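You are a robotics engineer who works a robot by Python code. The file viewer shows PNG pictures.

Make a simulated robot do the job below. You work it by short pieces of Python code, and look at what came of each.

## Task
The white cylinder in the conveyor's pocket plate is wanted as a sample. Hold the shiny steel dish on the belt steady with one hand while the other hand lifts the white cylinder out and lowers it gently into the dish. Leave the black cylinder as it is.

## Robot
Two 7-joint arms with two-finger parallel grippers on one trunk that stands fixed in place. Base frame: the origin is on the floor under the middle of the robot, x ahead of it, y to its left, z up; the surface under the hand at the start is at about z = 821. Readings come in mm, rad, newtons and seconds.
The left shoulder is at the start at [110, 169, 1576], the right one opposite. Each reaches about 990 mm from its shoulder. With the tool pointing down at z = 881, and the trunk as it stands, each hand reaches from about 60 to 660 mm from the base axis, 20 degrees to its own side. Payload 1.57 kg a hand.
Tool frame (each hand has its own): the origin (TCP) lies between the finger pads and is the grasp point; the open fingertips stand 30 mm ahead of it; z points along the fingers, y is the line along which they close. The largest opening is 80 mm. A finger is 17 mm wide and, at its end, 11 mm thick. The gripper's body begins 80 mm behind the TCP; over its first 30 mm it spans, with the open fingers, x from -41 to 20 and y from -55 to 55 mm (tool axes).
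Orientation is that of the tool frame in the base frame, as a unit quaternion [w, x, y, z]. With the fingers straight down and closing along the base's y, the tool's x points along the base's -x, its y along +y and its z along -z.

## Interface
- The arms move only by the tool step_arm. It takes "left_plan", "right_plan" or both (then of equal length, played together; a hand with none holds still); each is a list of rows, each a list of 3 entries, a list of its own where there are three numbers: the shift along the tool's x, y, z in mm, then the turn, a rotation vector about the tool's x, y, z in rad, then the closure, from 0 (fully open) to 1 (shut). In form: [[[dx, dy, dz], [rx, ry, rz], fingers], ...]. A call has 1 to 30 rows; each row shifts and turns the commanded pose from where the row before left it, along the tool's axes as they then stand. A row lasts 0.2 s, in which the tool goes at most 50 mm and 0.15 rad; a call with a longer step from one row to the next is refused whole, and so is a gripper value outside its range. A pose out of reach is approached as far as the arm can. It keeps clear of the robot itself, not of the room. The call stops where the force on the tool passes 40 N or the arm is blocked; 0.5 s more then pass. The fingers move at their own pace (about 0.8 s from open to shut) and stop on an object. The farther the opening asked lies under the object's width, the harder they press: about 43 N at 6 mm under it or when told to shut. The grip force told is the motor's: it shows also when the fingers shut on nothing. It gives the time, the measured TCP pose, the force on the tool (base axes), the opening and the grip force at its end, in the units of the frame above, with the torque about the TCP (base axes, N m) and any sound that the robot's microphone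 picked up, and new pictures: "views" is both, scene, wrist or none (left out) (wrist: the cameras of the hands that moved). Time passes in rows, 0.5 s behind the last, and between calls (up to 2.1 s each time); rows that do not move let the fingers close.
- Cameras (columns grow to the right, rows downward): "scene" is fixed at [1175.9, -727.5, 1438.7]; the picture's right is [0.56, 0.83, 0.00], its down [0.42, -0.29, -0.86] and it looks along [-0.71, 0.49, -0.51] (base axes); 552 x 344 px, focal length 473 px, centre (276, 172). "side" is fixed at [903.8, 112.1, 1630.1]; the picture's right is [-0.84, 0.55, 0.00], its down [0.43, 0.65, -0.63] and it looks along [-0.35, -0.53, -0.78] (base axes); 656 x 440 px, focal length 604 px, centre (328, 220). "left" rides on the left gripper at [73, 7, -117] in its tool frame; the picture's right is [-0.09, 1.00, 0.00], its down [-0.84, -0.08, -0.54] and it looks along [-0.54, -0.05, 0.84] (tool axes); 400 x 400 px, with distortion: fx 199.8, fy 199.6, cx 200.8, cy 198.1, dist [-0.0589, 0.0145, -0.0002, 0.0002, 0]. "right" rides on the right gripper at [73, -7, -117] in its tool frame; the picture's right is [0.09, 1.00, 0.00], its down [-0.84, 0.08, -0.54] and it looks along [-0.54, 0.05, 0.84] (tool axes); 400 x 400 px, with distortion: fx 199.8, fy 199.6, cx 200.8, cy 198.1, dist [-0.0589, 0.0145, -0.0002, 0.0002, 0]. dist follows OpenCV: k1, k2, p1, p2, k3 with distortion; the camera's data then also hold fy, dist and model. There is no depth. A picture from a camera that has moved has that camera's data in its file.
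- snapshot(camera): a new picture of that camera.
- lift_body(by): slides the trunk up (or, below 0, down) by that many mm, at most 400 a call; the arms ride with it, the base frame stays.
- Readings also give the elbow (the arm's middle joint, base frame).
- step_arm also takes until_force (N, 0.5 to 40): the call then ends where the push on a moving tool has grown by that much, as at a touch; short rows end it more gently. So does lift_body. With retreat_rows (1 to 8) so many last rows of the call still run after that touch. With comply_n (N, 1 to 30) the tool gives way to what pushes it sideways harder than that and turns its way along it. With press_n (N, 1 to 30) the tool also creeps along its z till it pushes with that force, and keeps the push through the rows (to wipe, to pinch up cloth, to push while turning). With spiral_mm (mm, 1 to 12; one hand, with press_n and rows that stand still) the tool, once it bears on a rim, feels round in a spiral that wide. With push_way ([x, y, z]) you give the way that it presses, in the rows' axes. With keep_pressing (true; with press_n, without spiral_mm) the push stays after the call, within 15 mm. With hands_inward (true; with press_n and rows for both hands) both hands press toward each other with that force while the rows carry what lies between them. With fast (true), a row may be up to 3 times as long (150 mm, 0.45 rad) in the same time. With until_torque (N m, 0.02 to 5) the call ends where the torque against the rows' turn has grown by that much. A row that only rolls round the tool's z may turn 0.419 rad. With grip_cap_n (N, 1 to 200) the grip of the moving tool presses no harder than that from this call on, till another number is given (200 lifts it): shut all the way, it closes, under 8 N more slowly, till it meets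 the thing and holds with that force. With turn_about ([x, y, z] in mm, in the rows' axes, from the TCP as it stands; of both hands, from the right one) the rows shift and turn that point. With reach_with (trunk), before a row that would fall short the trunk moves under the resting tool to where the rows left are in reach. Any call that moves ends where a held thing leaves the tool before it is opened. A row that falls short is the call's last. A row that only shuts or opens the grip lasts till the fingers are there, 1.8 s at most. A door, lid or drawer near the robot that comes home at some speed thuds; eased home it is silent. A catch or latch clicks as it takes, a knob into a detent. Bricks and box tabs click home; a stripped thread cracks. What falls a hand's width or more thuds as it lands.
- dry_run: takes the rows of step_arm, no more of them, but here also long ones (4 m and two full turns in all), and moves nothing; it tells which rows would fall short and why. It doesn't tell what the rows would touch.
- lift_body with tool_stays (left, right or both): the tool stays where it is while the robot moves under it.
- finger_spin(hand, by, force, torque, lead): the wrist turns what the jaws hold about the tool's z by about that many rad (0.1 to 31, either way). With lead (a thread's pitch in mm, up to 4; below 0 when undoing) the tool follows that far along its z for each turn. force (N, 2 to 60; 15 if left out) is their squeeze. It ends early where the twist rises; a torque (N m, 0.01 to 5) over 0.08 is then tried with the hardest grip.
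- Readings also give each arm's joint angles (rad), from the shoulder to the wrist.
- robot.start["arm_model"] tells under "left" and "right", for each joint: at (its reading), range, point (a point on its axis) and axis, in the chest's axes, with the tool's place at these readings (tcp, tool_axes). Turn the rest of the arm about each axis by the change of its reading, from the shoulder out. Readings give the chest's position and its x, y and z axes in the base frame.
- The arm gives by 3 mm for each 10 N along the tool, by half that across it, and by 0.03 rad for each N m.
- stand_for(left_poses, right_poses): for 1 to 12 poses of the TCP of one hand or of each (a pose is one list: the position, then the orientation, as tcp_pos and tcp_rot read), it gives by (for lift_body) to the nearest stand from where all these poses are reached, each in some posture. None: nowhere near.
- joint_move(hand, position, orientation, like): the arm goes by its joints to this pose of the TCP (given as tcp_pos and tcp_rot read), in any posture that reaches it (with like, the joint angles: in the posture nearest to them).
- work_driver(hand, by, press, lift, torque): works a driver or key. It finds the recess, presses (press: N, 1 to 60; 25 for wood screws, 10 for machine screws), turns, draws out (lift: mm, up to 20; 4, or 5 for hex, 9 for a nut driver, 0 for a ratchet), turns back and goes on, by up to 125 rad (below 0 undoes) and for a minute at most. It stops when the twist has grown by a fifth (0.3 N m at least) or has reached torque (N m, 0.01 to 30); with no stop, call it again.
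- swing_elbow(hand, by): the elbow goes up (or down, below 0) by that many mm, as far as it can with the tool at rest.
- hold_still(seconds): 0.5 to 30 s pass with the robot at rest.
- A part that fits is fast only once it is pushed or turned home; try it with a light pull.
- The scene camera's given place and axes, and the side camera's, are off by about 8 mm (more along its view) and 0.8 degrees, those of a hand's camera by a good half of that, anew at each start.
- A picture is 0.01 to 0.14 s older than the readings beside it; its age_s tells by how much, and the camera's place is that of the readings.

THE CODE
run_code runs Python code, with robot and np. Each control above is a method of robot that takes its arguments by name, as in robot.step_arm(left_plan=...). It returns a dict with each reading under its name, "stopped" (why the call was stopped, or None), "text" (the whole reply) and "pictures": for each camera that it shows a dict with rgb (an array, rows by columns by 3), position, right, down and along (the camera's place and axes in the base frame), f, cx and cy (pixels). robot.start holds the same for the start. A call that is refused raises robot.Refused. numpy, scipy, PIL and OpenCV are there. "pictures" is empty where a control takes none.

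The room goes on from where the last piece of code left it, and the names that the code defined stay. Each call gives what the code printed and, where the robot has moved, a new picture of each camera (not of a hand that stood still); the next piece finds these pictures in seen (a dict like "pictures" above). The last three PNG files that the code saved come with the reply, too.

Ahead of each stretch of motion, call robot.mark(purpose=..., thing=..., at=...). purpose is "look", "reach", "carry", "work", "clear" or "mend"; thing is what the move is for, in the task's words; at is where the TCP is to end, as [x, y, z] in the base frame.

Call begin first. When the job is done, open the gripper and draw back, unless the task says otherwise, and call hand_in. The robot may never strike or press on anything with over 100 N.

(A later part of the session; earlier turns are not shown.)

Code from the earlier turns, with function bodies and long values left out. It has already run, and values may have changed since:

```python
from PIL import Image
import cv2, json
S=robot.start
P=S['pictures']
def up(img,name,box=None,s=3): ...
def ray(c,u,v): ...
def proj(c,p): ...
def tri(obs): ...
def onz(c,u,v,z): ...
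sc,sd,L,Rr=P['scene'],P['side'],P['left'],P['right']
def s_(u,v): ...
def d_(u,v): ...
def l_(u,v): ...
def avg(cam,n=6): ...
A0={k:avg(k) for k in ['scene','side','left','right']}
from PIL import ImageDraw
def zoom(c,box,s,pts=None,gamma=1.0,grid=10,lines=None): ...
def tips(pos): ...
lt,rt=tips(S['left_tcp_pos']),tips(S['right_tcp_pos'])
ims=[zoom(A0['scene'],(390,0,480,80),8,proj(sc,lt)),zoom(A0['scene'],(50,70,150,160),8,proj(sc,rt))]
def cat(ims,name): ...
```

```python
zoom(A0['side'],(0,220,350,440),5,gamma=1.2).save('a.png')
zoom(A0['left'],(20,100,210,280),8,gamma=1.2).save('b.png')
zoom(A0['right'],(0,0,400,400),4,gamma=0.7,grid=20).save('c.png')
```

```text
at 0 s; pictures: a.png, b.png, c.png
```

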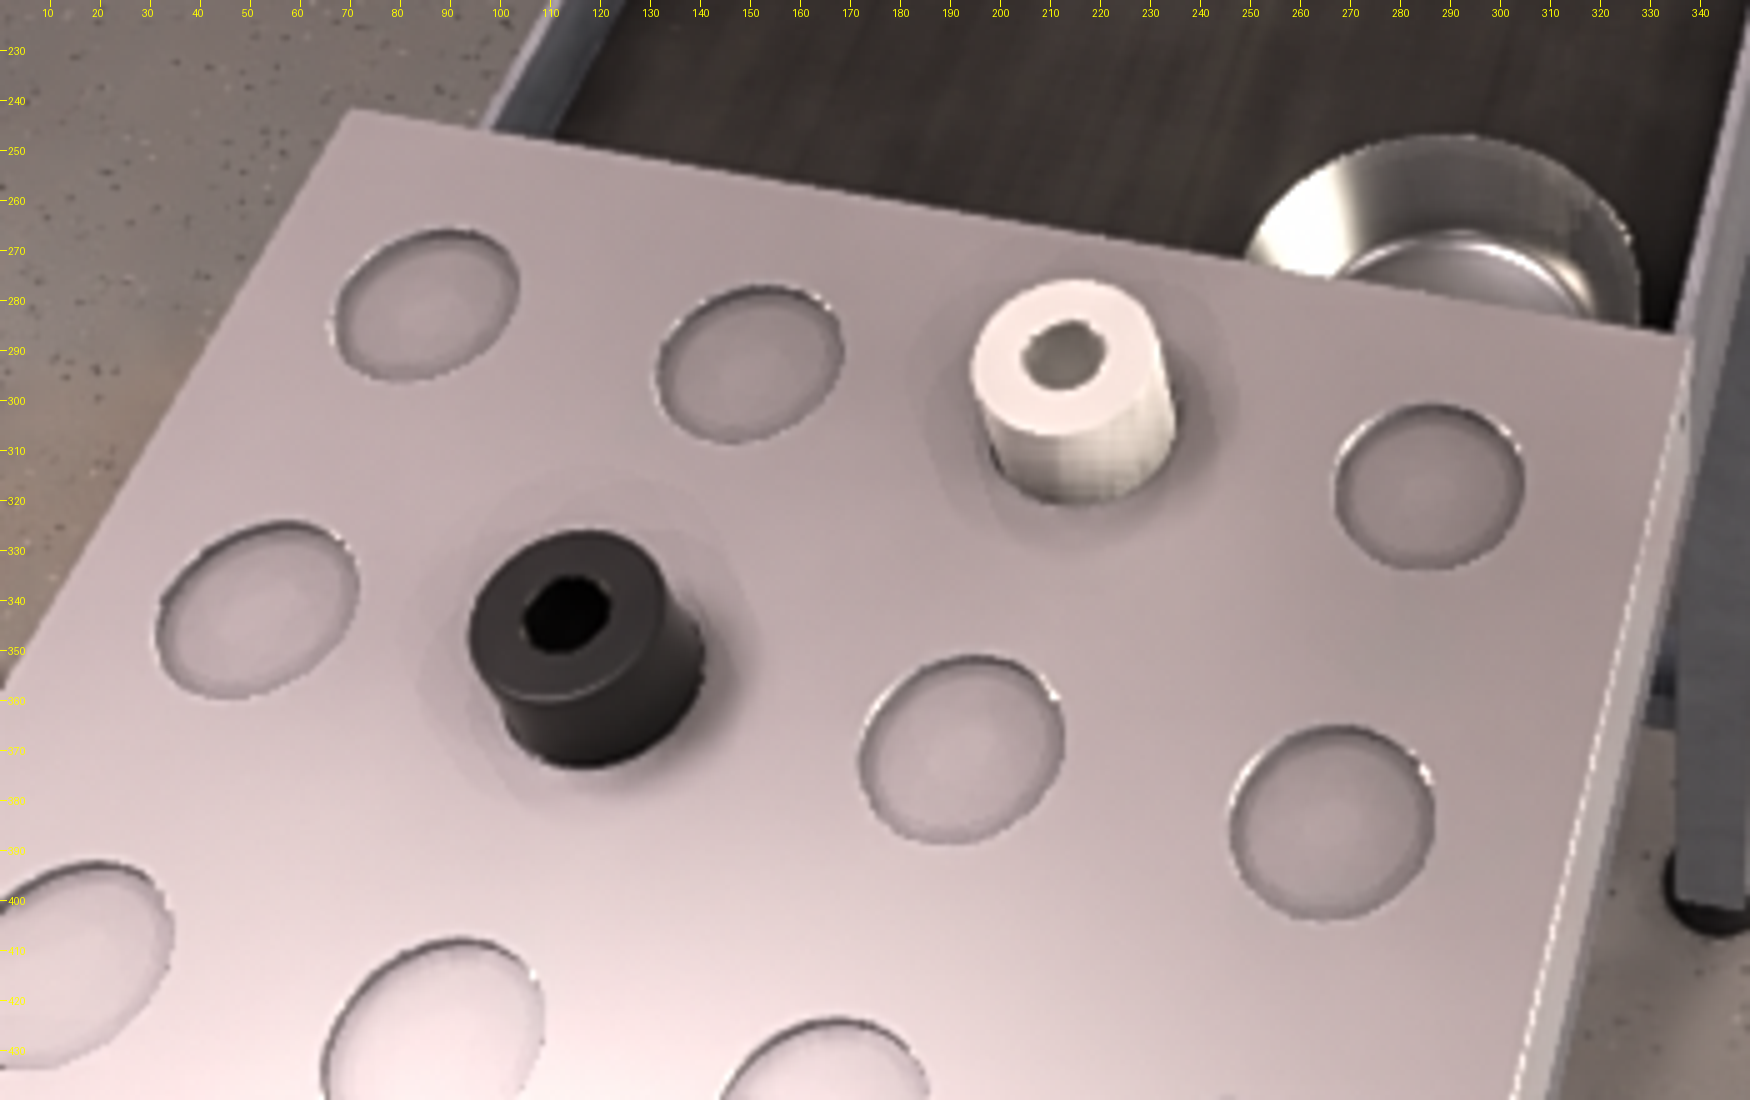

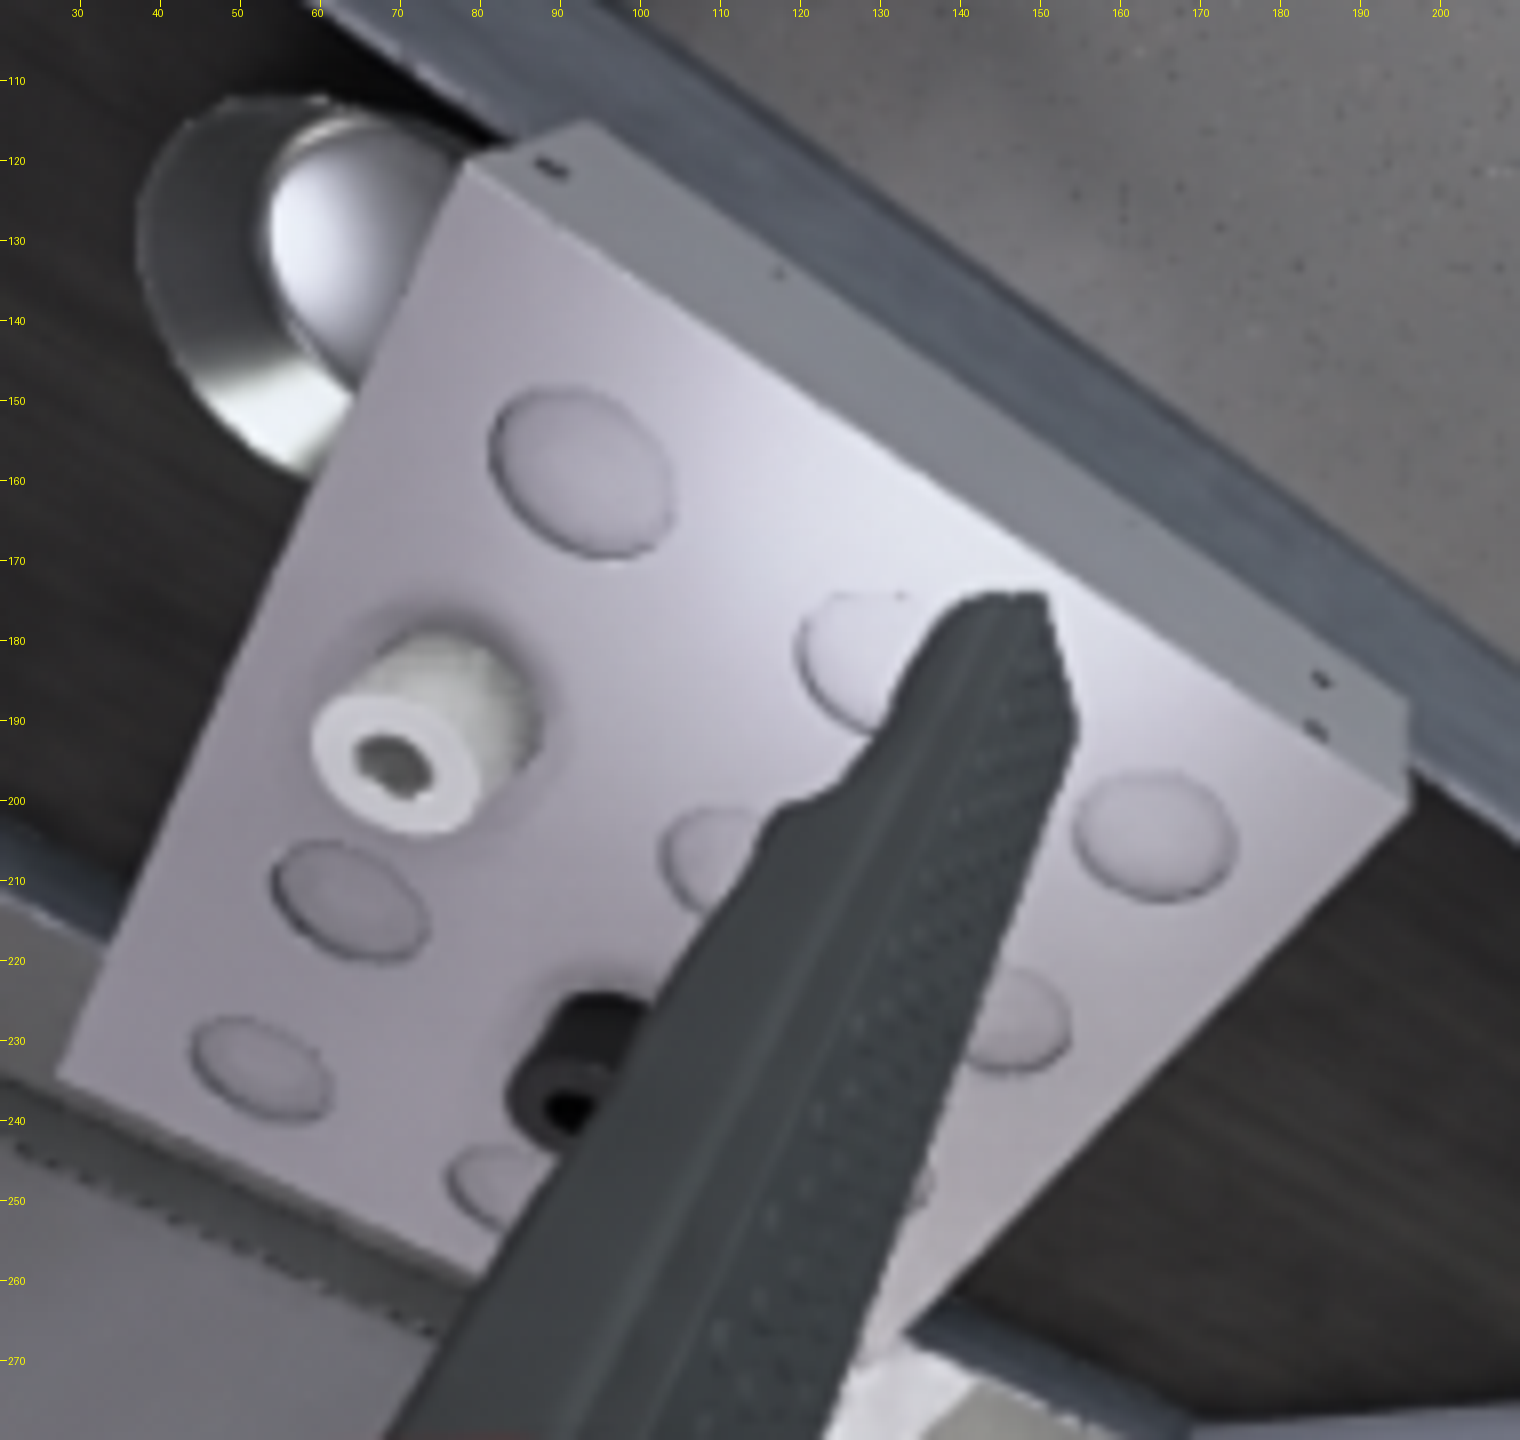

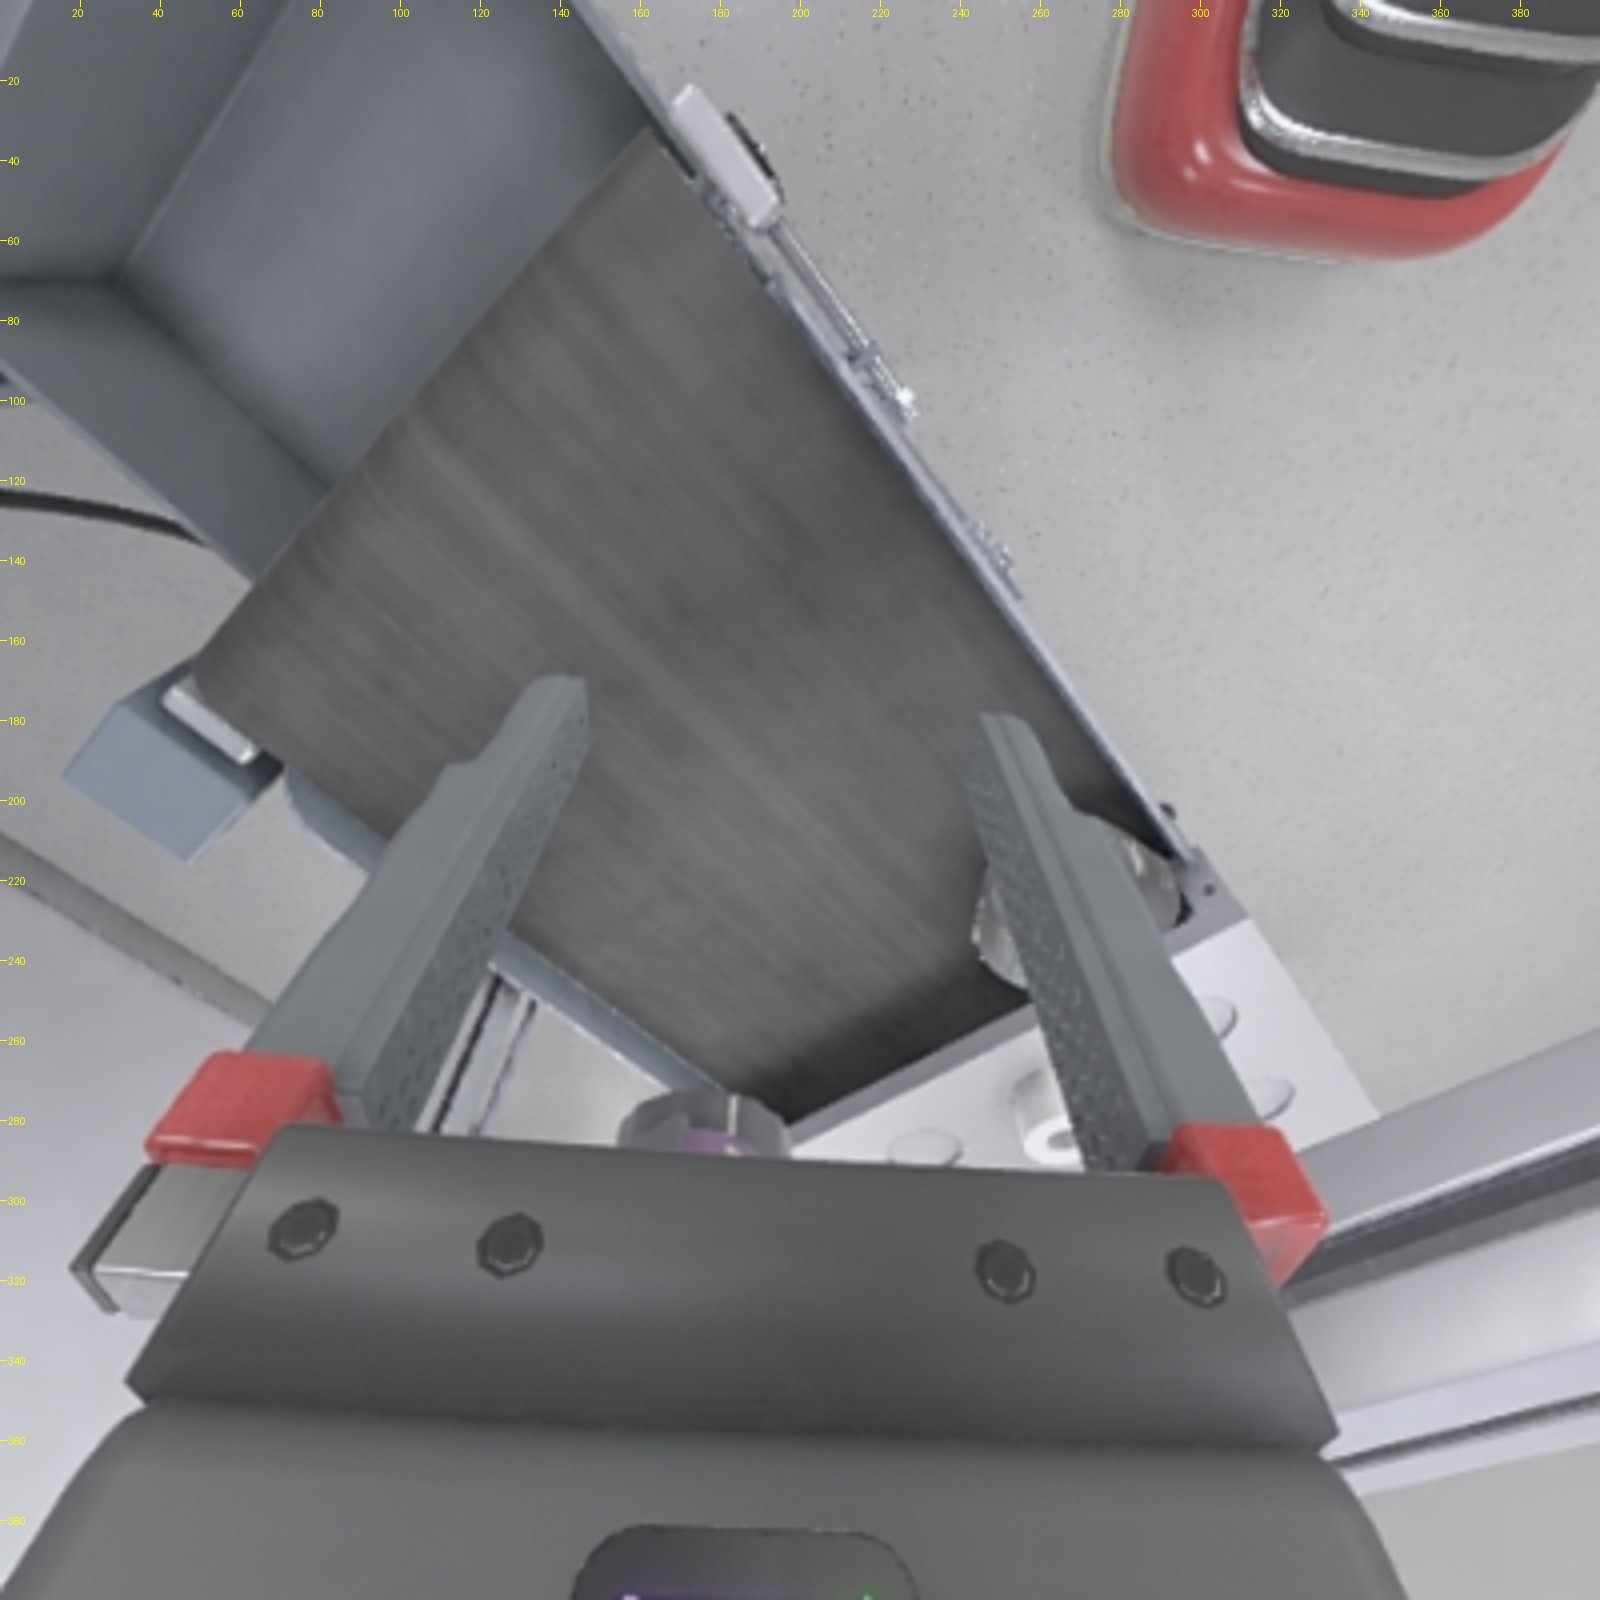

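```python
from scipy.optimize import least_squares
from scipy.spatial.transform import Rotation as Rot
def q2R(q): return Rot.from_quat([q[1],q[2],q[3],q[0]]).as_matrix()
def R2q(R):
    q=Rot.from_matrix(R).as_quat(); return [float(q[3]),float(q[0]),float(q[1]),float(q[2])]
def corr(c,d):
    M=np.array([c['right'],c['down'],c['along']],float).T
    o=dict(c); o['position']=np.array(c['position'])+M@d[:3]
    M2=M@Rot.from_rotvec(d[3:6]).as_matrix(); o['right'],o['down'],o['along']=M2.T
    return o
names=['scene','side','left','right']
def sD(u,v):return ('side',u/5,v/5+220)
def sC(u,v):return ('scene',u/3,v/3)
def sL(u,v):return ('left',u/8+20,v/8+100)
def sR(u,v):return ('right',u/4,v/4)
obs={('p',0,0):[sD(1429,487),('scene',333.0,256.25),sL(583,473)],
('p',0,2):[sD(749,364),sL(350,903),sR(925,1148)],('p',0,3):[sD(426,304),sL(261,1070)],
('p',1,0):[sD(1332,823),sC(1177,794)],('p',1,1):[sD(961,750),sC(1181,927)],('p',1,3):[sD(257,609)],
('p',2,0):[sC(1363,820),sL(1155,835)],('p',2,1):[sC(1390,958)],
('w',):[sD(1065,357),('scene',328.75,281.9),sL(394,765),sR(1066,1140)],('b',):[sD(567,614),sL(570,1111)],
('c',0,0):[sD(1690,338),('scene',302.1,229.75),sL(467,160),sR(1250,918)],
('c',1,0):[sC(1451,762),sL(1410,805)],('c',0,1):[sD(351,108),sL(56,1076)]}
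def toolpt(st,h,p): return np.array(st[h+'_tcp_pos'])+q2R(st[h+'_tcp_rot'])@np.array(p,float)
known=[('left',toolpt(S,'left',[8.5,-40,30]),150.7,174.2,1),('left',toolpt(S,'left',[8.5,40,30]),255,164.3,1),
('left',toolpt(S,'left',[-8.5,-40,30]),154.7,191,1.5),('left',toolpt(S,'left',[-8.5,40,30]),254,183,1.5),
('right',toolpt(S,'right',[8.5,-40,30]),145.8,169.5,1),('right',toolpt(S,'right',[8.5,40,30]),245,178.3,1),
('side',toolpt(S,'left',[-8.5,-40,30]),456.5,294.3,1.5),('side',toolpt(S,'left',[8.5,-40,30]),471.5,285.5,1.5),('side',toolpt(S,'left',[-8.5,40,30]),526,370,1.5),
('scene',toolpt(S,'left',[-8.5,-40,30]),420,60.3,1),('scene',toolpt(S,'left',[8.5,40,30]),443,51.2,1),('scene',toolpt(S,'right',[-8.5,-40,30]),83.5,147.6,1.5)]
def model(x):
    ox,oy,oz,th,pa,pb,hw,hb,a0,a1,b0,b1,wx,wy=x[24:38]
    a=np.array([np.cos(th),np.sin(th),0]);b=np.array([np.sin(th),-np.cos(th),0]);O=np.array([ox,oy,oz])
    def f(k):
        if k[0]=='p':return O+a*pa*k[1]+b*pb*k[2]
        if k[0]=='w':return O+b*pb+[wx,wy,hw]
        if k[0]=='b':return O+a*pa+b*pb*2+[0,0,hb]
        if k[0]=='c':return O+a*(a0,a1)[k[1]]+b*(b0,b1)[k[2]]
    return f
def res(x):
    C={n:corr(A0[n],x[6*i:6*i+6]) for i,n in enumerate(names)};f=model(x);r=[]
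    for k,os_ in obs.items():
        for n,u,v in os_: r+=list((proj(C[n],f(k))[0]-[u,v])/(0.8 if k[0]=='c' or n=='right' else 0.4))
    for n,p,u,v,s in known: r+=list((proj(C[n],p)[0]-[u,v])/s)
    for i,n in enumerate(names):
        k=1 if i<2 else .55
        r+=list(x[6*i:6*i+3]/(np.array([5,5,9])*k))+list(x[6*i+3:6*i+6]/(0.010*k))
    r+=list(x[36:38]/1.0)
    return np.array(r)
x0=np.r_[np.zeros(24),720,-285,897,.78,95,95,35,35,-60,250,-60,340,0,0]
sol=least_squares(res,x0,x_scale=np.r_[np.tile([1,1,1,.002,.002,.002],4),1,1,1,.002,np.ones(10)])
X=sol.x;np.set_printoptions(precision=3,suppress=True,linewidth=150)
print(sol.cost,X[:24].reshape(4,6),X[24:],sep='\n'); print(np.sqrt(np.diag(np.linalg.inv(sol.jac.T@sol.jac)))[24:])
print(np.round(sol.fun,1))
D={n:X[6*i:6*i+6] for i,n in enumerate(names)}
C={n:corr(A0[n],D[n]) for n in names}; F=model(X)
print('white',F(('w',)),'corners',F(('c',0,0)),F(('c',0,1)),F(('c',1,0)))
# dish rim
rim=[('side',u/7+170,v/7+220) for u,v in [(555,358),(600,290),(680,228),(770,194),(850,187),(940,205),(1020,255),(1085,325),(1108,400),(1108,450)]]
rim+=[('scene',u/8+220,v/8+220) for u,v in [(203,460),(215,395),(260,335),(330,283),(400,257),(230,530),(290,590),(370,630),(450,647),(520,647)]]
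rim+=[sL(u,v) for u,v in [(135,240),(150,170),(190,122),(240,98),(320,97),(400,114),(150,320),(190,395),(240,445),(300,478)]]
def fitc(pts,x0,Cs):
    def r(x): return [np.linalg.norm(onz(Cs[n],u,v,x[2])[:2]-x[:2])-x[3] for n,u,v in pts]
    s=least_squares(r,x0);return s.x,np.round(s.fun,1)
print('rim',fitc(rim,[650,-375,860,60],C))
bot=[('scene',u/8+220,v/8+220) for u,v in [(275,545),(310,480),(380,432),(480,412),(570,420)]]+[('side',u/7+170,v/7+220) for u,v in [(700,385),(760,348),(850,335),(940,355),(1030,435)]]+[sL(u,v) for u,v in [(268,240),(280,175),(330,125),(290,330),(345,392)]]
print('bottom',fitc(bot,[650,-375,825,40],C))
wt=[('scene',u/8+220,v/8+220) for u,v in [(736,495),(1003,497),(868,399),(872,592)]]+[sD(u,v) for u,v in [(971,365),(1075,279),(1055,435)]]+[sL(u,v) for u,v in [(311,745),(430,835),(365,695)]]
print('white',fitc(wt,[785,-355,930,25],C))
```

```text
16.688819357975166
[[ 5.818  2.118  4.511 -0.002  0.008 -0.015]
 [-2.005 -2.735  4.483  0.005 -0.007  0.005]
 [-1.798 -1.041  7.387  0.007  0.     0.007]
 [ 3.143 -5.144 -1.456  0.003  0.002 -0.001]]
[ 724.246 -283.38   898.634    0.782   99.795   99.977   35.027   35.231  -61.597  256.376  -61.233  355.224   -0.078   -0.061]
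[1.181 1.031 1.407 0.003 0.406 0.401 0.7   0.917 0.738 1.515 0.816 1.897 0.435 0.478]
[ 0.2  0.2 -0.1  0.3 -0.2 -0.2  0.4 -0.1 -0.3 -0.4 -0.2  0.7 -0.   0.4 -0.1 -0.5  0.  -0.2  0.3 -0.2  0.1 -0.6  0.2 -0.1  0.1  0.  -0.2 -0.5 -0.1
  0.6 -0.4  0.5 -0.1 -0.2  0.4  0.  -0.  -0.4 -0.1 -0.2 -0.8  0.2  1.5  0.5  0.2  0.6  0.3  0.4 -0.8  0.1  0.3 -0.5  0.  -0.2 -0.3  0.5 -0.1  0.1
 -0.2 -0.5  0.2 -0.8 -0.5  0.   0.6  0.7 -0.3  0.6  0.3 -0.   0.  -0.4  0.5  0.9  0.5  0.5 -0.7 -1.1  0.1  0.2 -0.4 -0.3 -0.2 -0.2  1.2  0.4  0.5
 -0.2  0.8 -1.5 -0.4 -0.5  0.5  0.5 -0.7  0.5 -0.7 -0.4  1.5  1.3  0.   1.3  1.1 -1.9 -0.3  0.5  0.4 -0.3 -0.1 -0.1]
white [ 794.657 -354.34   933.662] corners [ 637.392 -283.385  898.634] [ 931.015 -578.718  898.634] [862.885 -59.198 898.634]
rim (array([ 680.561, -357.939,  861.134,   62.855]), array([-1.6, -1.4, -0.7,  0.3,  0.8,  0.4, -1.2, -0.1, -0.1,  0.2,  1. ,  0.1, -1.4, -0.8, -0.2,  0.8,  0.5,  0.2, -0.5, -1.4, -0.3, -0.7, -0.7,
       -0.4, -0.3,  2.9,  0.7,  2.3,  2.1, -0.4]))
bottom (array([ 682.795, -356.539,  822.42 ,   51.4  ]), array([ 0.1,  0.3,  0.4, -0.6, -0.5, -2.5,  0.1,  0.8,  1.1,  0.3, -1.5, -1. ,  0.3,  1.3,  1.2]))
white (array([ 795.023, -354.357,  934.401,   24.814]), array([ 0.8, -0.6,  0.8,  0.4, -0.1,  0.1,  0.1, -1.1,  0.1, -0.7]))
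at 0 s; pictures: none, as the robot has not moved
```

```python
th=X[27];av=np.array([np.cos(th),np.sin(th),0]);bv=np.array([np.sin(th),-np.cos(th),0]);O=np.array([X[24],X[25],0])
def W(a,b,z):return O+a*av+b*bv+[0,0,z]
def AB(p):p=np.array(p)-O;return np.array([p@av,p@bv,p[2]])
def circ(c,r,n=48):
    t=np.linspace(0,2*np.pi,n,endpoint=False);return np.array(c)+r*np.stack([np.cos(t),np.sin(t),0*t],1)
pts=np.r_[circ([680.6,-358,861],62.8),circ([682,-357,822.4],51)]
cat([zoom(C['scene'],(235,235,315,325),7,proj(C['scene'],pts)),zoom(C['side'],(240,235,340,305),6,proj(C['side'],pts)),zoom(C['left'],(25,100,95,170),7,proj(C['left'],pts))],'a.png')
zoom(C['side'],(20,0,450,200),4).save('b.png')
zoom(C['scene'],(0,30,260,344),4).save('c.png')
print(AB([680.6,-358,861]),AB(S['right_tcp_pos']),AB(S['left_tcp_pos']),AB([110,-169,1576]),AB([110,169,1576]))
```

```text
[-83.563  22.145 861.   ] [-385.779   -1.231 1108.9  ] [ 131.721 -231.838 1218.4  ] [-354.954 -514.187 1576.   ] [-116.647 -753.883 1576.   ]
at 0 s; pictures: a.png, b.png, c.png
```

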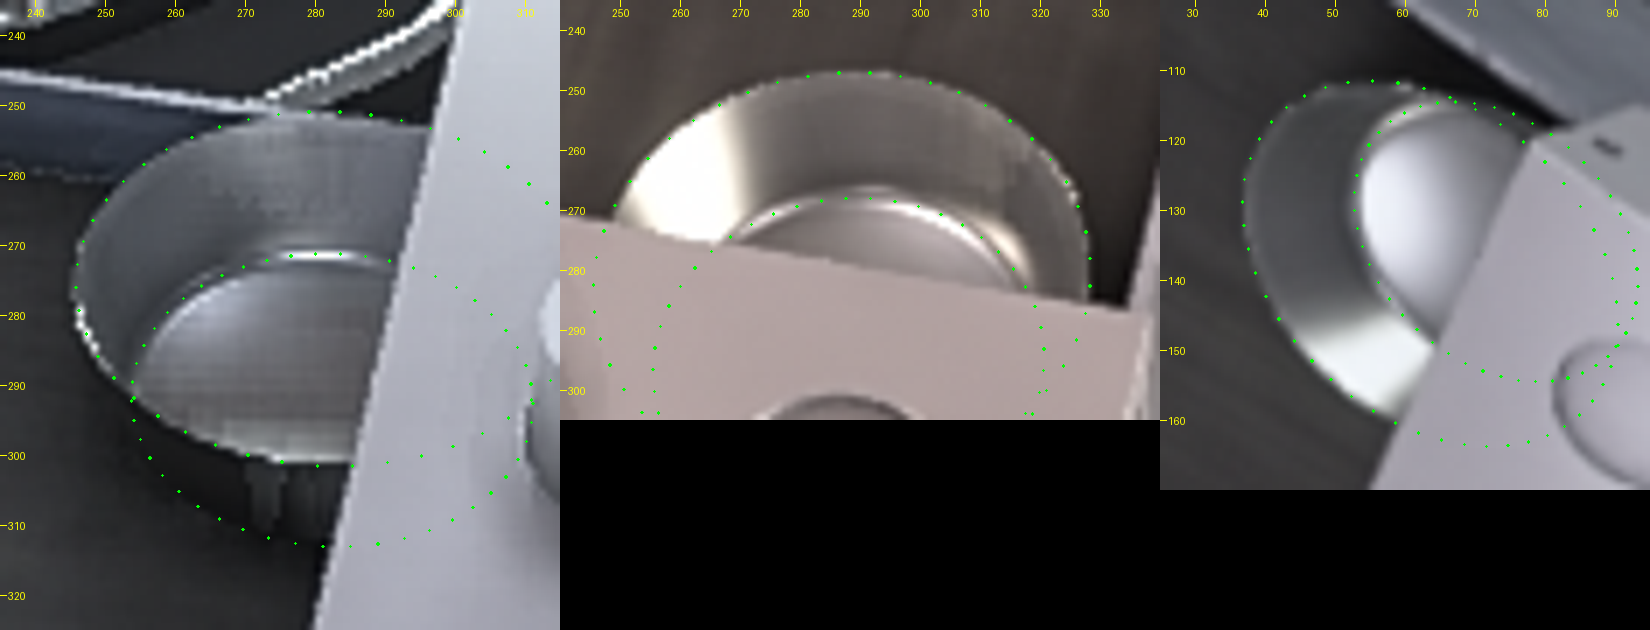

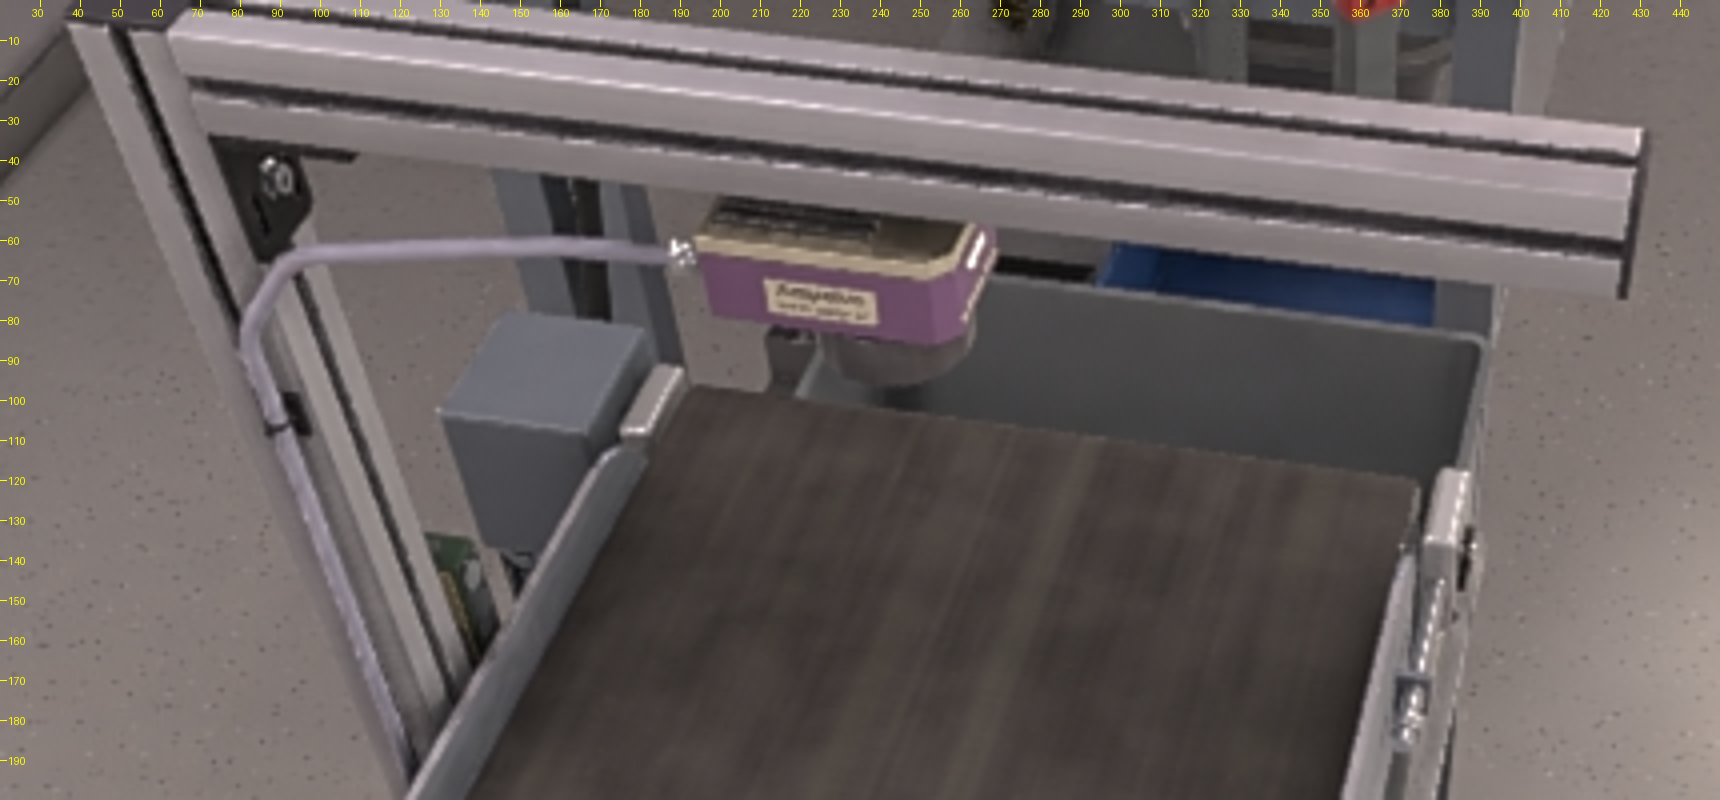

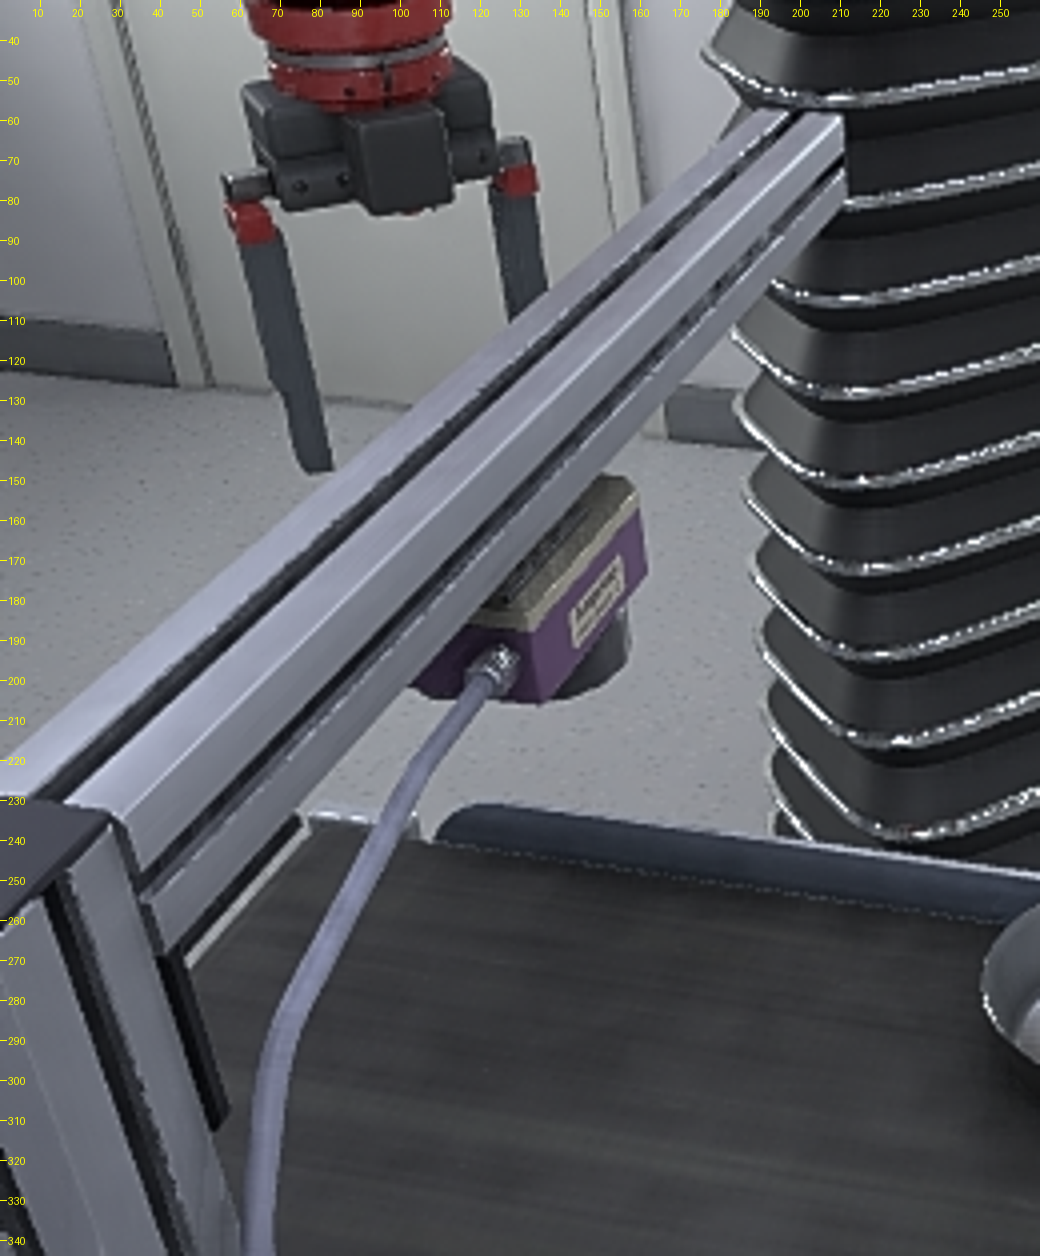

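```python
def T2(sv,dv):
    p,e=tri([(C['scene'],sv[0]/4,sv[1]/4+30),(C['side'],dv[0]/4+20,dv[1]/4)]);return AB(p),e
print('beam end top up',T2((843,117),(1636,196)));print('beam end bottom up',T2((846,200),(1622,296)));print('beam end top down',T2((762,108),(1643,129)))
print('post top',T2((124,822),(168,30)))
print('reader plug',T2((497,668),(682,253)));print('reader low corner',T2((648,570),(935,345)));print('reader low corner2',T2((541,703),(713,316)))
print('rail end',T2((475,805),(1405,560)))
def onb(c,u,v,b):
    o,d=ray(c,u,v);o_=AB(o);d_=np.array([d@av,d@bv,d[2]]);return o_+d_*(b-o_[1])/d_[1]
def ona(c,u,v,a):
    o,d=ray(c,u,v);o_=AB(o);d_=np.array([d@av,d@bv,d[2]]);return o_+d_*(a-o_[0])/d_[0]
print('rail foot',AB(onz(C['scene'],900/4,912/4+30,821)),AB(onz(C['scene'],500/4,848/4+30,821)))
b_=AB(onz(C['scene'],900/4,912/4+30,821))[1]
print('rail top',onb(C['scene'],900/4,860/4+30,b_))
print('plate underside',ona(C['right'],1030/4,1003/4,-61.6),ona(C['right'],1035/4,1020/4,-61.6),ona(C['right'],1172/4,935/4,-61.6),ona(C['right'],1175/4,955/4,-61.6))
AM=S['arm_model']
chestR=np.array(S['chest axes']).T; chestP=np.array(S['chest position'])
def FK(h,q,dz=0,cp=None,cR=None):
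    m=AM[h];R=np.eye(3);t=np.zeros(3);pts=[];Rs=[]
    for i in range(7):
        p=np.array(m['point'][i]);pts.append(R@p+t)
        r=Rot.from_rotvec(np.array(m['axis'][i])*(q[i]-m['at'][i])).as_matrix()
        t=R@(p-r@p)+t;R=R@r;Rs.append(R)
    tcp=R@np.array(m['tcp'])+t;TR=R@np.array(m['tool_axes']).T
    cp=chestP+[0,0,dz] if cp is None else cp; cR=chestR if cR is None else cR
    return cR@tcp+cp,cR@TR,np.array(pts)@cR.T+cp
for h in('left','right'):
    t,R,p=FK(h,S[h+'_joint angles']);print(t,S[h+'_tcp_pos']);print(p,np.linalg.norm(np.diff(p,axis=0),axis=1));print(np.linalg.norm(AM[h]['axis'],axis=1))
```

```text
beam end top up (array([-245.867, -137.578, 1182.525]), [0.8, 0.8])
beam end bottom up (array([-246.452, -137.614, 1144.775]), [0.5, 0.5])
beam end top down (array([-281.571, -136.144, 1183.666]), [0.1, 0.1])
post top (array([-246.687,  357.67 , 1181.032]), [0.6, 0.6])
reader plug (array([-255.069,  191.217, 1109.249]), [0.1, 0.1])
reader low corner (array([-246.843,   97.68 , 1090.181]), [0.7, 0.7])
reader low corner2 (array([-248.084,  180.644, 1089.488]), [0.8, 0.8])
rail end (array([-428.988,  -50.911,  844.81 ]), [1.2, 1.2])
rail foot [-206.711  -42.767  821.   ] [-416.761  -47.482  821.   ]
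rail top [-205.425  -42.767  853.525]
plate underside [-61.6    75.041 880.219] [-61.6    75.233 893.841] [-61.6   -19.508 884.348] [-61.6   -15.589 898.204]
[ 650.03   -25.67  1220.375] [654.2, -26.1, 1218.4]
[[ 110.223  169.218 1576.29 ]
 [ 189.532  198.47  1420.385]
 [ 299.336  211.558 1439.026]
 [ 488.528   85.586 1474.991]
 [ 534.513   53.996 1489.245]
 [ 649.644  -25.094 1435.378]
 [ 649.773  -25.271 1375.377]] [177.347 112.141 230.123  57.582 149.707  60.001]
[1. 3. 2. 4. 1. 3. 1.]
[ 446.8   -552.861 1111.698] [449.8, -554.5, 1108.9]
[[ 110.292 -169.582 1576.283]
 [ 155.222 -173.168 1386.442]
 [ 227.661 -213.508 1315.044]
 [ 308.538 -420.012 1329.418]
 [ 345.13  -455.227 1356.582]
 [ 446.809 -553.146 1326.702]
 [ 446.828 -553.083 1266.7  ]] [195.118 109.419 222.242  57.592 144.29   60.001]
[1. 3. 2. 4. 1. 3. 1.]
at 0 s; pictures: none, as the robot has not moved
```

```python
def IK(h,pos,R,dz,q0=None,w=0.0,qref=None):
    rg=np.array(AM[h]['range']);g=np.linalg.norm(AM[h]['axis'],axis=1)
    q0=np.array(AM[h]['at']) if q0 is None else np.array(q0)
    q0=np.clip(q0,rg[:,0]+1e-4,rg[:,1]-1e-4); qref=q0 if qref is None else qref
    def r(q):
        t,RR,_=FK(h,q,dz);return np.r_[t-pos,200*Rot.from_matrix(RR@R.T).as_rotvec(),w*(q-qref)*g]
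    s=least_squares(r,q0,bounds=(rg[:,0],rg[:,1]),max_nfev=60);return s.x,np.linalg.norm(s.fun[:6])
from scipy.optimize import minimize
for h,sh in(('left',[110,169]),('right',[110,-169])):
    rg=np.array(AM[h]['range'])
    s=minimize(lambda q:-np.linalg.norm(FK(h,q)[2][5][:2]-sh),AM[h]['at'],bounds=rg);print(h,'wrist max',-s.fun,s.x,FK(h,s.x)[2][5])
    s=minimize(lambda q:-np.linalg.norm(FK(h,q)[0][:2]-sh),AM[h]['at'],bounds=rg);print(h,'tcp max',-s.fun,FK(h,s.x)[0])
def Rtool(az,tilt,roll=0):
    # fingers lean towards azimuth az by tilt from straight down; roll about tool z
    R0=np.array([[-1,0,0],[0,1,0],[0,0,-1.]])
    return Rot.from_euler('z',az).as_matrix()@Rot.from_euler('y',-tilt).as_matrix()@R0@Rot.from_euler('z',roll).as_matrix()
print(Rtool(0,.5))
cyl=np.array([794.7,-354.3,930])
for h,sh in(('left',[110,169]),('right',[110,-169])):
    for nm,p in(('cyl',cyl),('dish',W(-95,22,865)),('rim near',W(-95,-38,865)),('rim down',W(-146,22,865))):
        az=np.arctan2(p[1]-sh[1],p[0]-sh[0])
        out=[]
        for t in(0,15,30,45,60,75,90):
            r=robot.stand_for(**{h+'_poses':[list(map(float,p))+R2q(Rtool(az,np.radians(t)))]})
            out.append((t,r.get('by')))
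        print(h,nm,round(np.degrees(az)),round(np.linalg.norm(p[:2]-sh)),out)
print(r)
```

```text
left wrist max 625.1446051976712 [ 0.899  0.511 -0.066  0.122 -0.    -0.606  0.599] [ 559.9    603.046 1420.382]
left tcp max 840.147333314104 [ 716.428  750.458 1420.382]
right wrist max 563.141195259099 [ 0.881  0.441  0.114  0.187  0.001 -0.681 -0.765] [ 364.633 -671.285 1386.439]
right tcp max 778.1443673917248 [ 463.023 -862.458 1386.441]
[[-0.878  0.     0.479]
 [ 0.     1.     0.   ]
 [-0.479  0.    -0.878]]
left cyl -37 862 [(0, None), (15, None), (30, None), (45, None), (60, None), (75, None), (90, -600.0)]
left dish -44 776 [(0, None), (15, None), (30, None), (45, -500.0), (60, -500.0), (75, -500.0), (90, -500.0)]
left rim near -43 716 [(0, None), (15, None), (30, -400.0), (45, -300.0), (60, -300.0), (75, -300.0), (90, -400.0)]
left rim down -47 776 [(0, None), (15, None), (30, None), (45, -500.0), (60, -500.0), (75, -500.0), (90, -500.0)]
right cyl -15 709 [(0, None), (15, None), (30, -400.0), (45, -300.0), (60, -300.0), (75, -300.0), (90, -300.0)]
right dish -19 596 [(0, -400.0), (15, -200.0), (30, -200.0), (45, -200.0), (60, -200.0), (75, -200.0), (90, -300.0)]
right rim near -17 543 [(0, -200.0), (15, -200.0), (30, -100.0), (45, -100.0), (60, -100.0), (75, -200.0), (90, -200.0)]
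right rim down -24 575 [(0, -300.0), (15, -200.0), (30, -200.0), (45, -200.0), (60, -200.0), (75, -200.0), (90, -300.0)]
{'stopped': None, 'text': 'by: -300.0', 'by': -300.0, 'pictures': {}}
at 0 s; pictures: scene, side
```

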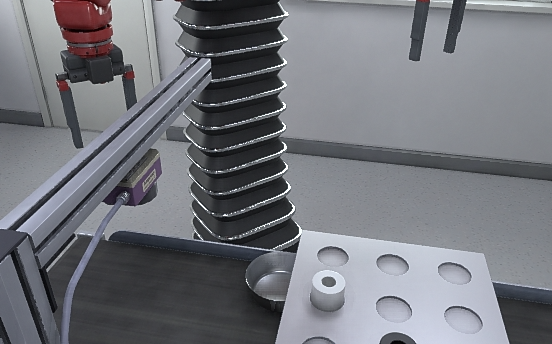

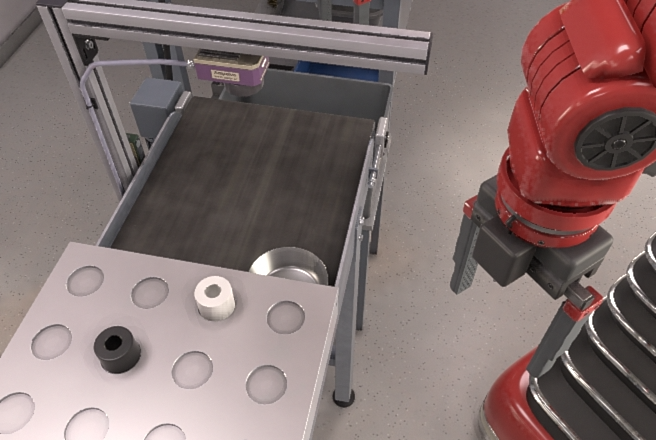

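```python
t,R,p=FK('left',S['left_joint angles'])
col=np.array([np.array(S['left_tcp_pos'])+[0,0,z] for z in range(0,400,20)])
zoom(C['side'],(420,0,656,400),3,np.r_[proj(C['side'],col)],gamma=0.8).save('a.png')
print(proj(C['side'],p))
rng=np.random.default_rng(0)
for h,sh in(('left',[110,169]),('right',[110,-169])):
    rg=np.array(AM[h]['range']);best=[]
    for k in range(8):
        s=minimize(lambda q:-np.linalg.norm(FK(h,q)[0][:2]-sh),rng.uniform(rg[:,0],rg[:,1]),bounds=rg);best.append(round(-s.fun))
    print(best)
def rowto(p0,R0,p1,R1,g): return [list(map(float,R0.T@(np.array(p1)-p0))),list(map(float,Rot.from_matrix(R0.T@R1).as_rotvec())),float(g)]
def pose(st,h): return np.array(st[h+'_tcp_pos'],float),q2R(st[h+'_tcp_rot'])
p0,R0=pose(S,'right')
r=robot.dry_run(right_plan=[rowto(p0,R0,cyl+[0,0,400],Rtool(np.radians(-15),np.radians(25)),0)]);print(r)
r=robot.dry_run(right_plan=[rowto(p0,R0,cyl+[0,0,400],Rtool(np.radians(-15),np.radians(0)),0)]);print(r)
```

```text
[[1845.795 -360.85 ]
 [1430.191   24.124]
 [1476.274   74.296]
 [1076.255   10.165]
 [ 975.353  -20.033]
 [ 606.448   79.253]
 [ 570.335  162.854]]
[673, 839, 839, 839, 840, 671, 839, 672]
[778, 657, 657, 657, 777, 657, 778, 778]
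{'stopped': None, 'text': 'right hand would fall short: row 1 (row 1: joint 3, 6 at its end (1 is at the shoulder); short by 445.0 mm and 0.489 rad; another posture of the arm reaches the last pose; with reach_with the robot looks for a place from which the rows are in reach)', 'right hand would fall short': 'row 1 (row 1: joint 3, 6 at its end (1 is at the shoulder); short by 445.0 mm and 0.489 rad; another posture of the arm reaches the last pose; with reach_with the robot looks for a place from which the rows are in reach)', 'pictures': {}}
{'stopped': None, 'text': 'right hand would fall short: row 1 (row 1: joint 3, 6 at its end (1 is at the shoulder); short by 445.0 mm and 0.262 rad; no clear posture reaches the last pose from here; it does with the tool turned by [-0.14, -0.506, 0.0] rad about the base axes; with reach_with the robot looks for a place from which the rows are in reach)', 'right hand would fall short': 'row 1 (row 1: joint 3, 6 at its end (1 is at the shoulder); short by 445.0 mm and 0.262 rad; no clear posture reaches the last pose from here; it does with the tool turned by [-0.14, -0.506, 0.0] rad about the base axes; with reach_with the robot looks for a place from which the rows are in reach)', 'pictures': {}}
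at 0 s; pictures: scene, side, a.png
```

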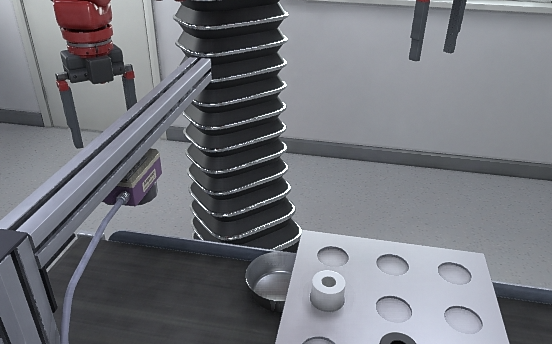

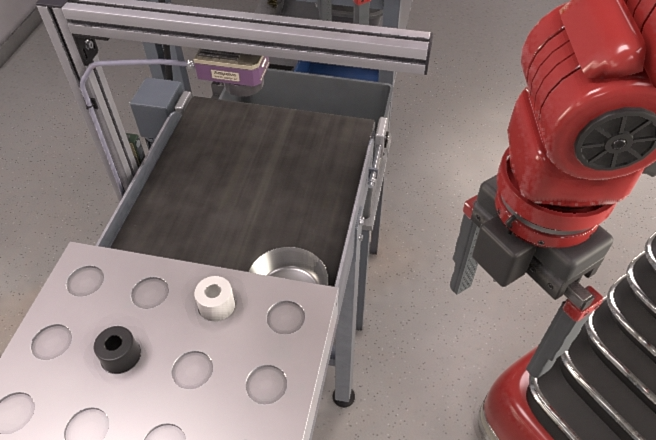

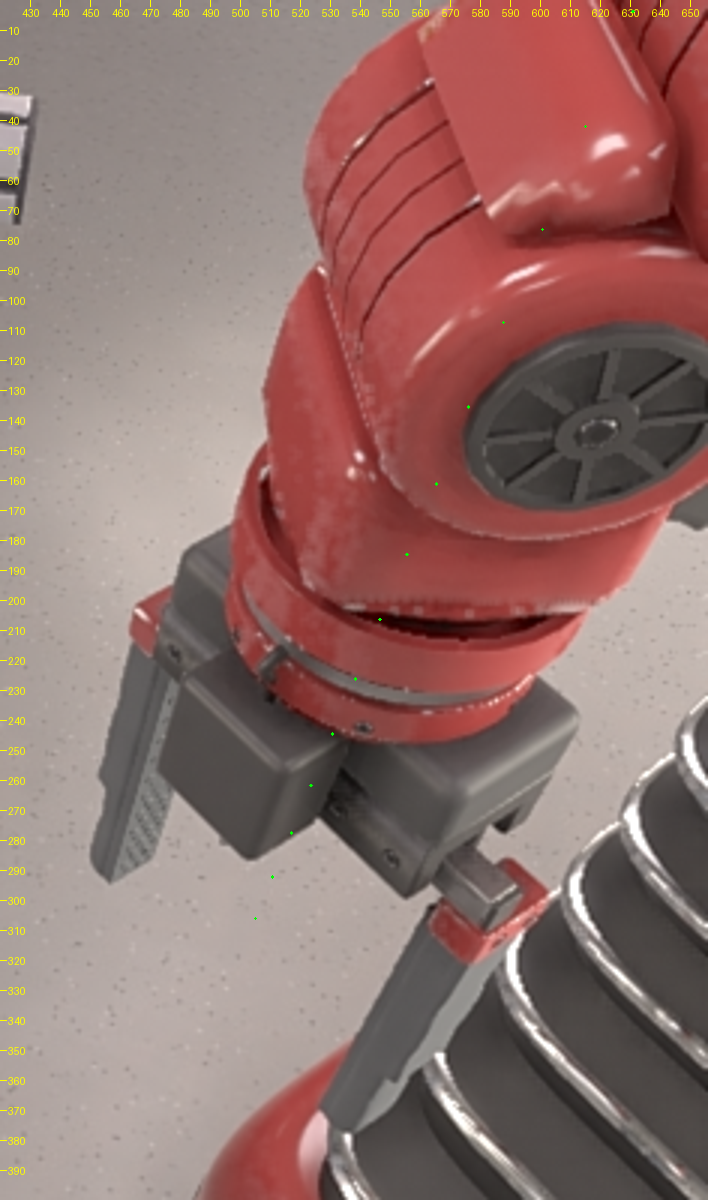

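```python
Ls=57.6
NH=[1,3,2,4,1,3,1]
LEN=[84.8,Ls,Ls,Ls,Ls,Ls,Ls,Ls,Ls,Ls,54.5,Ls,Ls,60,155]  # link after each hinge
AX0={};TOOL0={}
for h in('left','right'):
    m=AM[h];R=np.eye(3);ax=[]
    for i in range(7):
        a=np.array(m['axis'][i]);a0=R.T@a/np.linalg.norm(a);ax.append(np.round(a0));print(h,i,a0)
        R=R@Rot.from_rotvec(ax[-1]*m['at'][i]*NH[i]).as_matrix()
    AX0[h]=ax;TOOL0[h]=R.T@np.array(m['tool_axes']).T;print(TOOL0[h])
def rotm(a,t):
    K=np.array([[0,-a[2],a[1]],[a[2],0,-a[0]],[-a[1],a[0],0]]);return np.eye(3)+np.sin(t)*K+(1-np.cos(t))*K@K
for h in TOOL0:
    u,_,vt=np.linalg.svd(np.round(TOOL0[h]));TOOL0[h]=u@vt
SH={'left':np.array([110.2,169.3,1576.3]),'right':np.array([110.3,-169.5,1576.3])}
def FK(h,q,dz=0):
    R=np.eye(3);p=SH[h]+[0,0,dz];pts=[p];k=0
    for i in range(7):
        r=rotm(AX0[h][i],q[i])
        for j in range(NH[i]):
            R=R@r;p=p-R[:,2]*LEN[k];k+=1;pts.append(p)
    return p,R@TOOL0[h],np.array(pts)
for h in('left','right'):
    t,R,p=FK(h,S[h+'_joint angles']);print(t,S[h+'_tcp_pos'],p[9],S[h+'_elbow']);print(R)
```

```text
left 0 [-0.003  0.001  1.   ]
left 1 [-0.    -1.     0.002]
left 2 [1.    0.002 0.002]
left 3 [-0. -1. -0.]
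left 4 [-0.003 -0.     1.   ]
left 5 [-0.001 -1.     0.   ]
left 6 [-0.003 -0.001  1.   ]
[[-1.     0.     0.003]
 [ 0.     1.    -0.001]
 [-0.003 -0.001 -1.   ]]
right 0 [ 0.003 -0.001 -1.   ]
right 1 [ 0.    -1.     0.001]
right 2 [-1.    -0.001 -0.003]
right 3 [-0.003 -1.     0.001]
right 4 [ 0.001 -0.003 -1.   ]
right 5 [-0.001 -1.     0.001]
right 6 [ 0.003  0.001 -1.   ]
[[-1.     0.     0.003]
 [ 0.     1.    -0.001]
 [-0.003 -0.001 -1.   ]]
[ 649.92   -25.723 1220.764] [654.2, -26.1, 1218.4] [ 488.412   85.457 1475.409] [489.0, 82.1, 1476.4]
[[-1.     0.002  0.001]
 [ 0.002  1.    -0.002]
 [-0.001 -0.002 -1.   ]]
[ 446.679 -553.03  1111.827] [449.8, -554.5, 1108.9] [ 308.524 -420.207 1329.557] [308.4, -420.7, 1334.6]
[[-1.     0.003  0.   ]
 [ 0.003  1.     0.001]
 [-0.     0.001 -1.   ]]
at 0 s; pictures: none, as the robot has not moved
```

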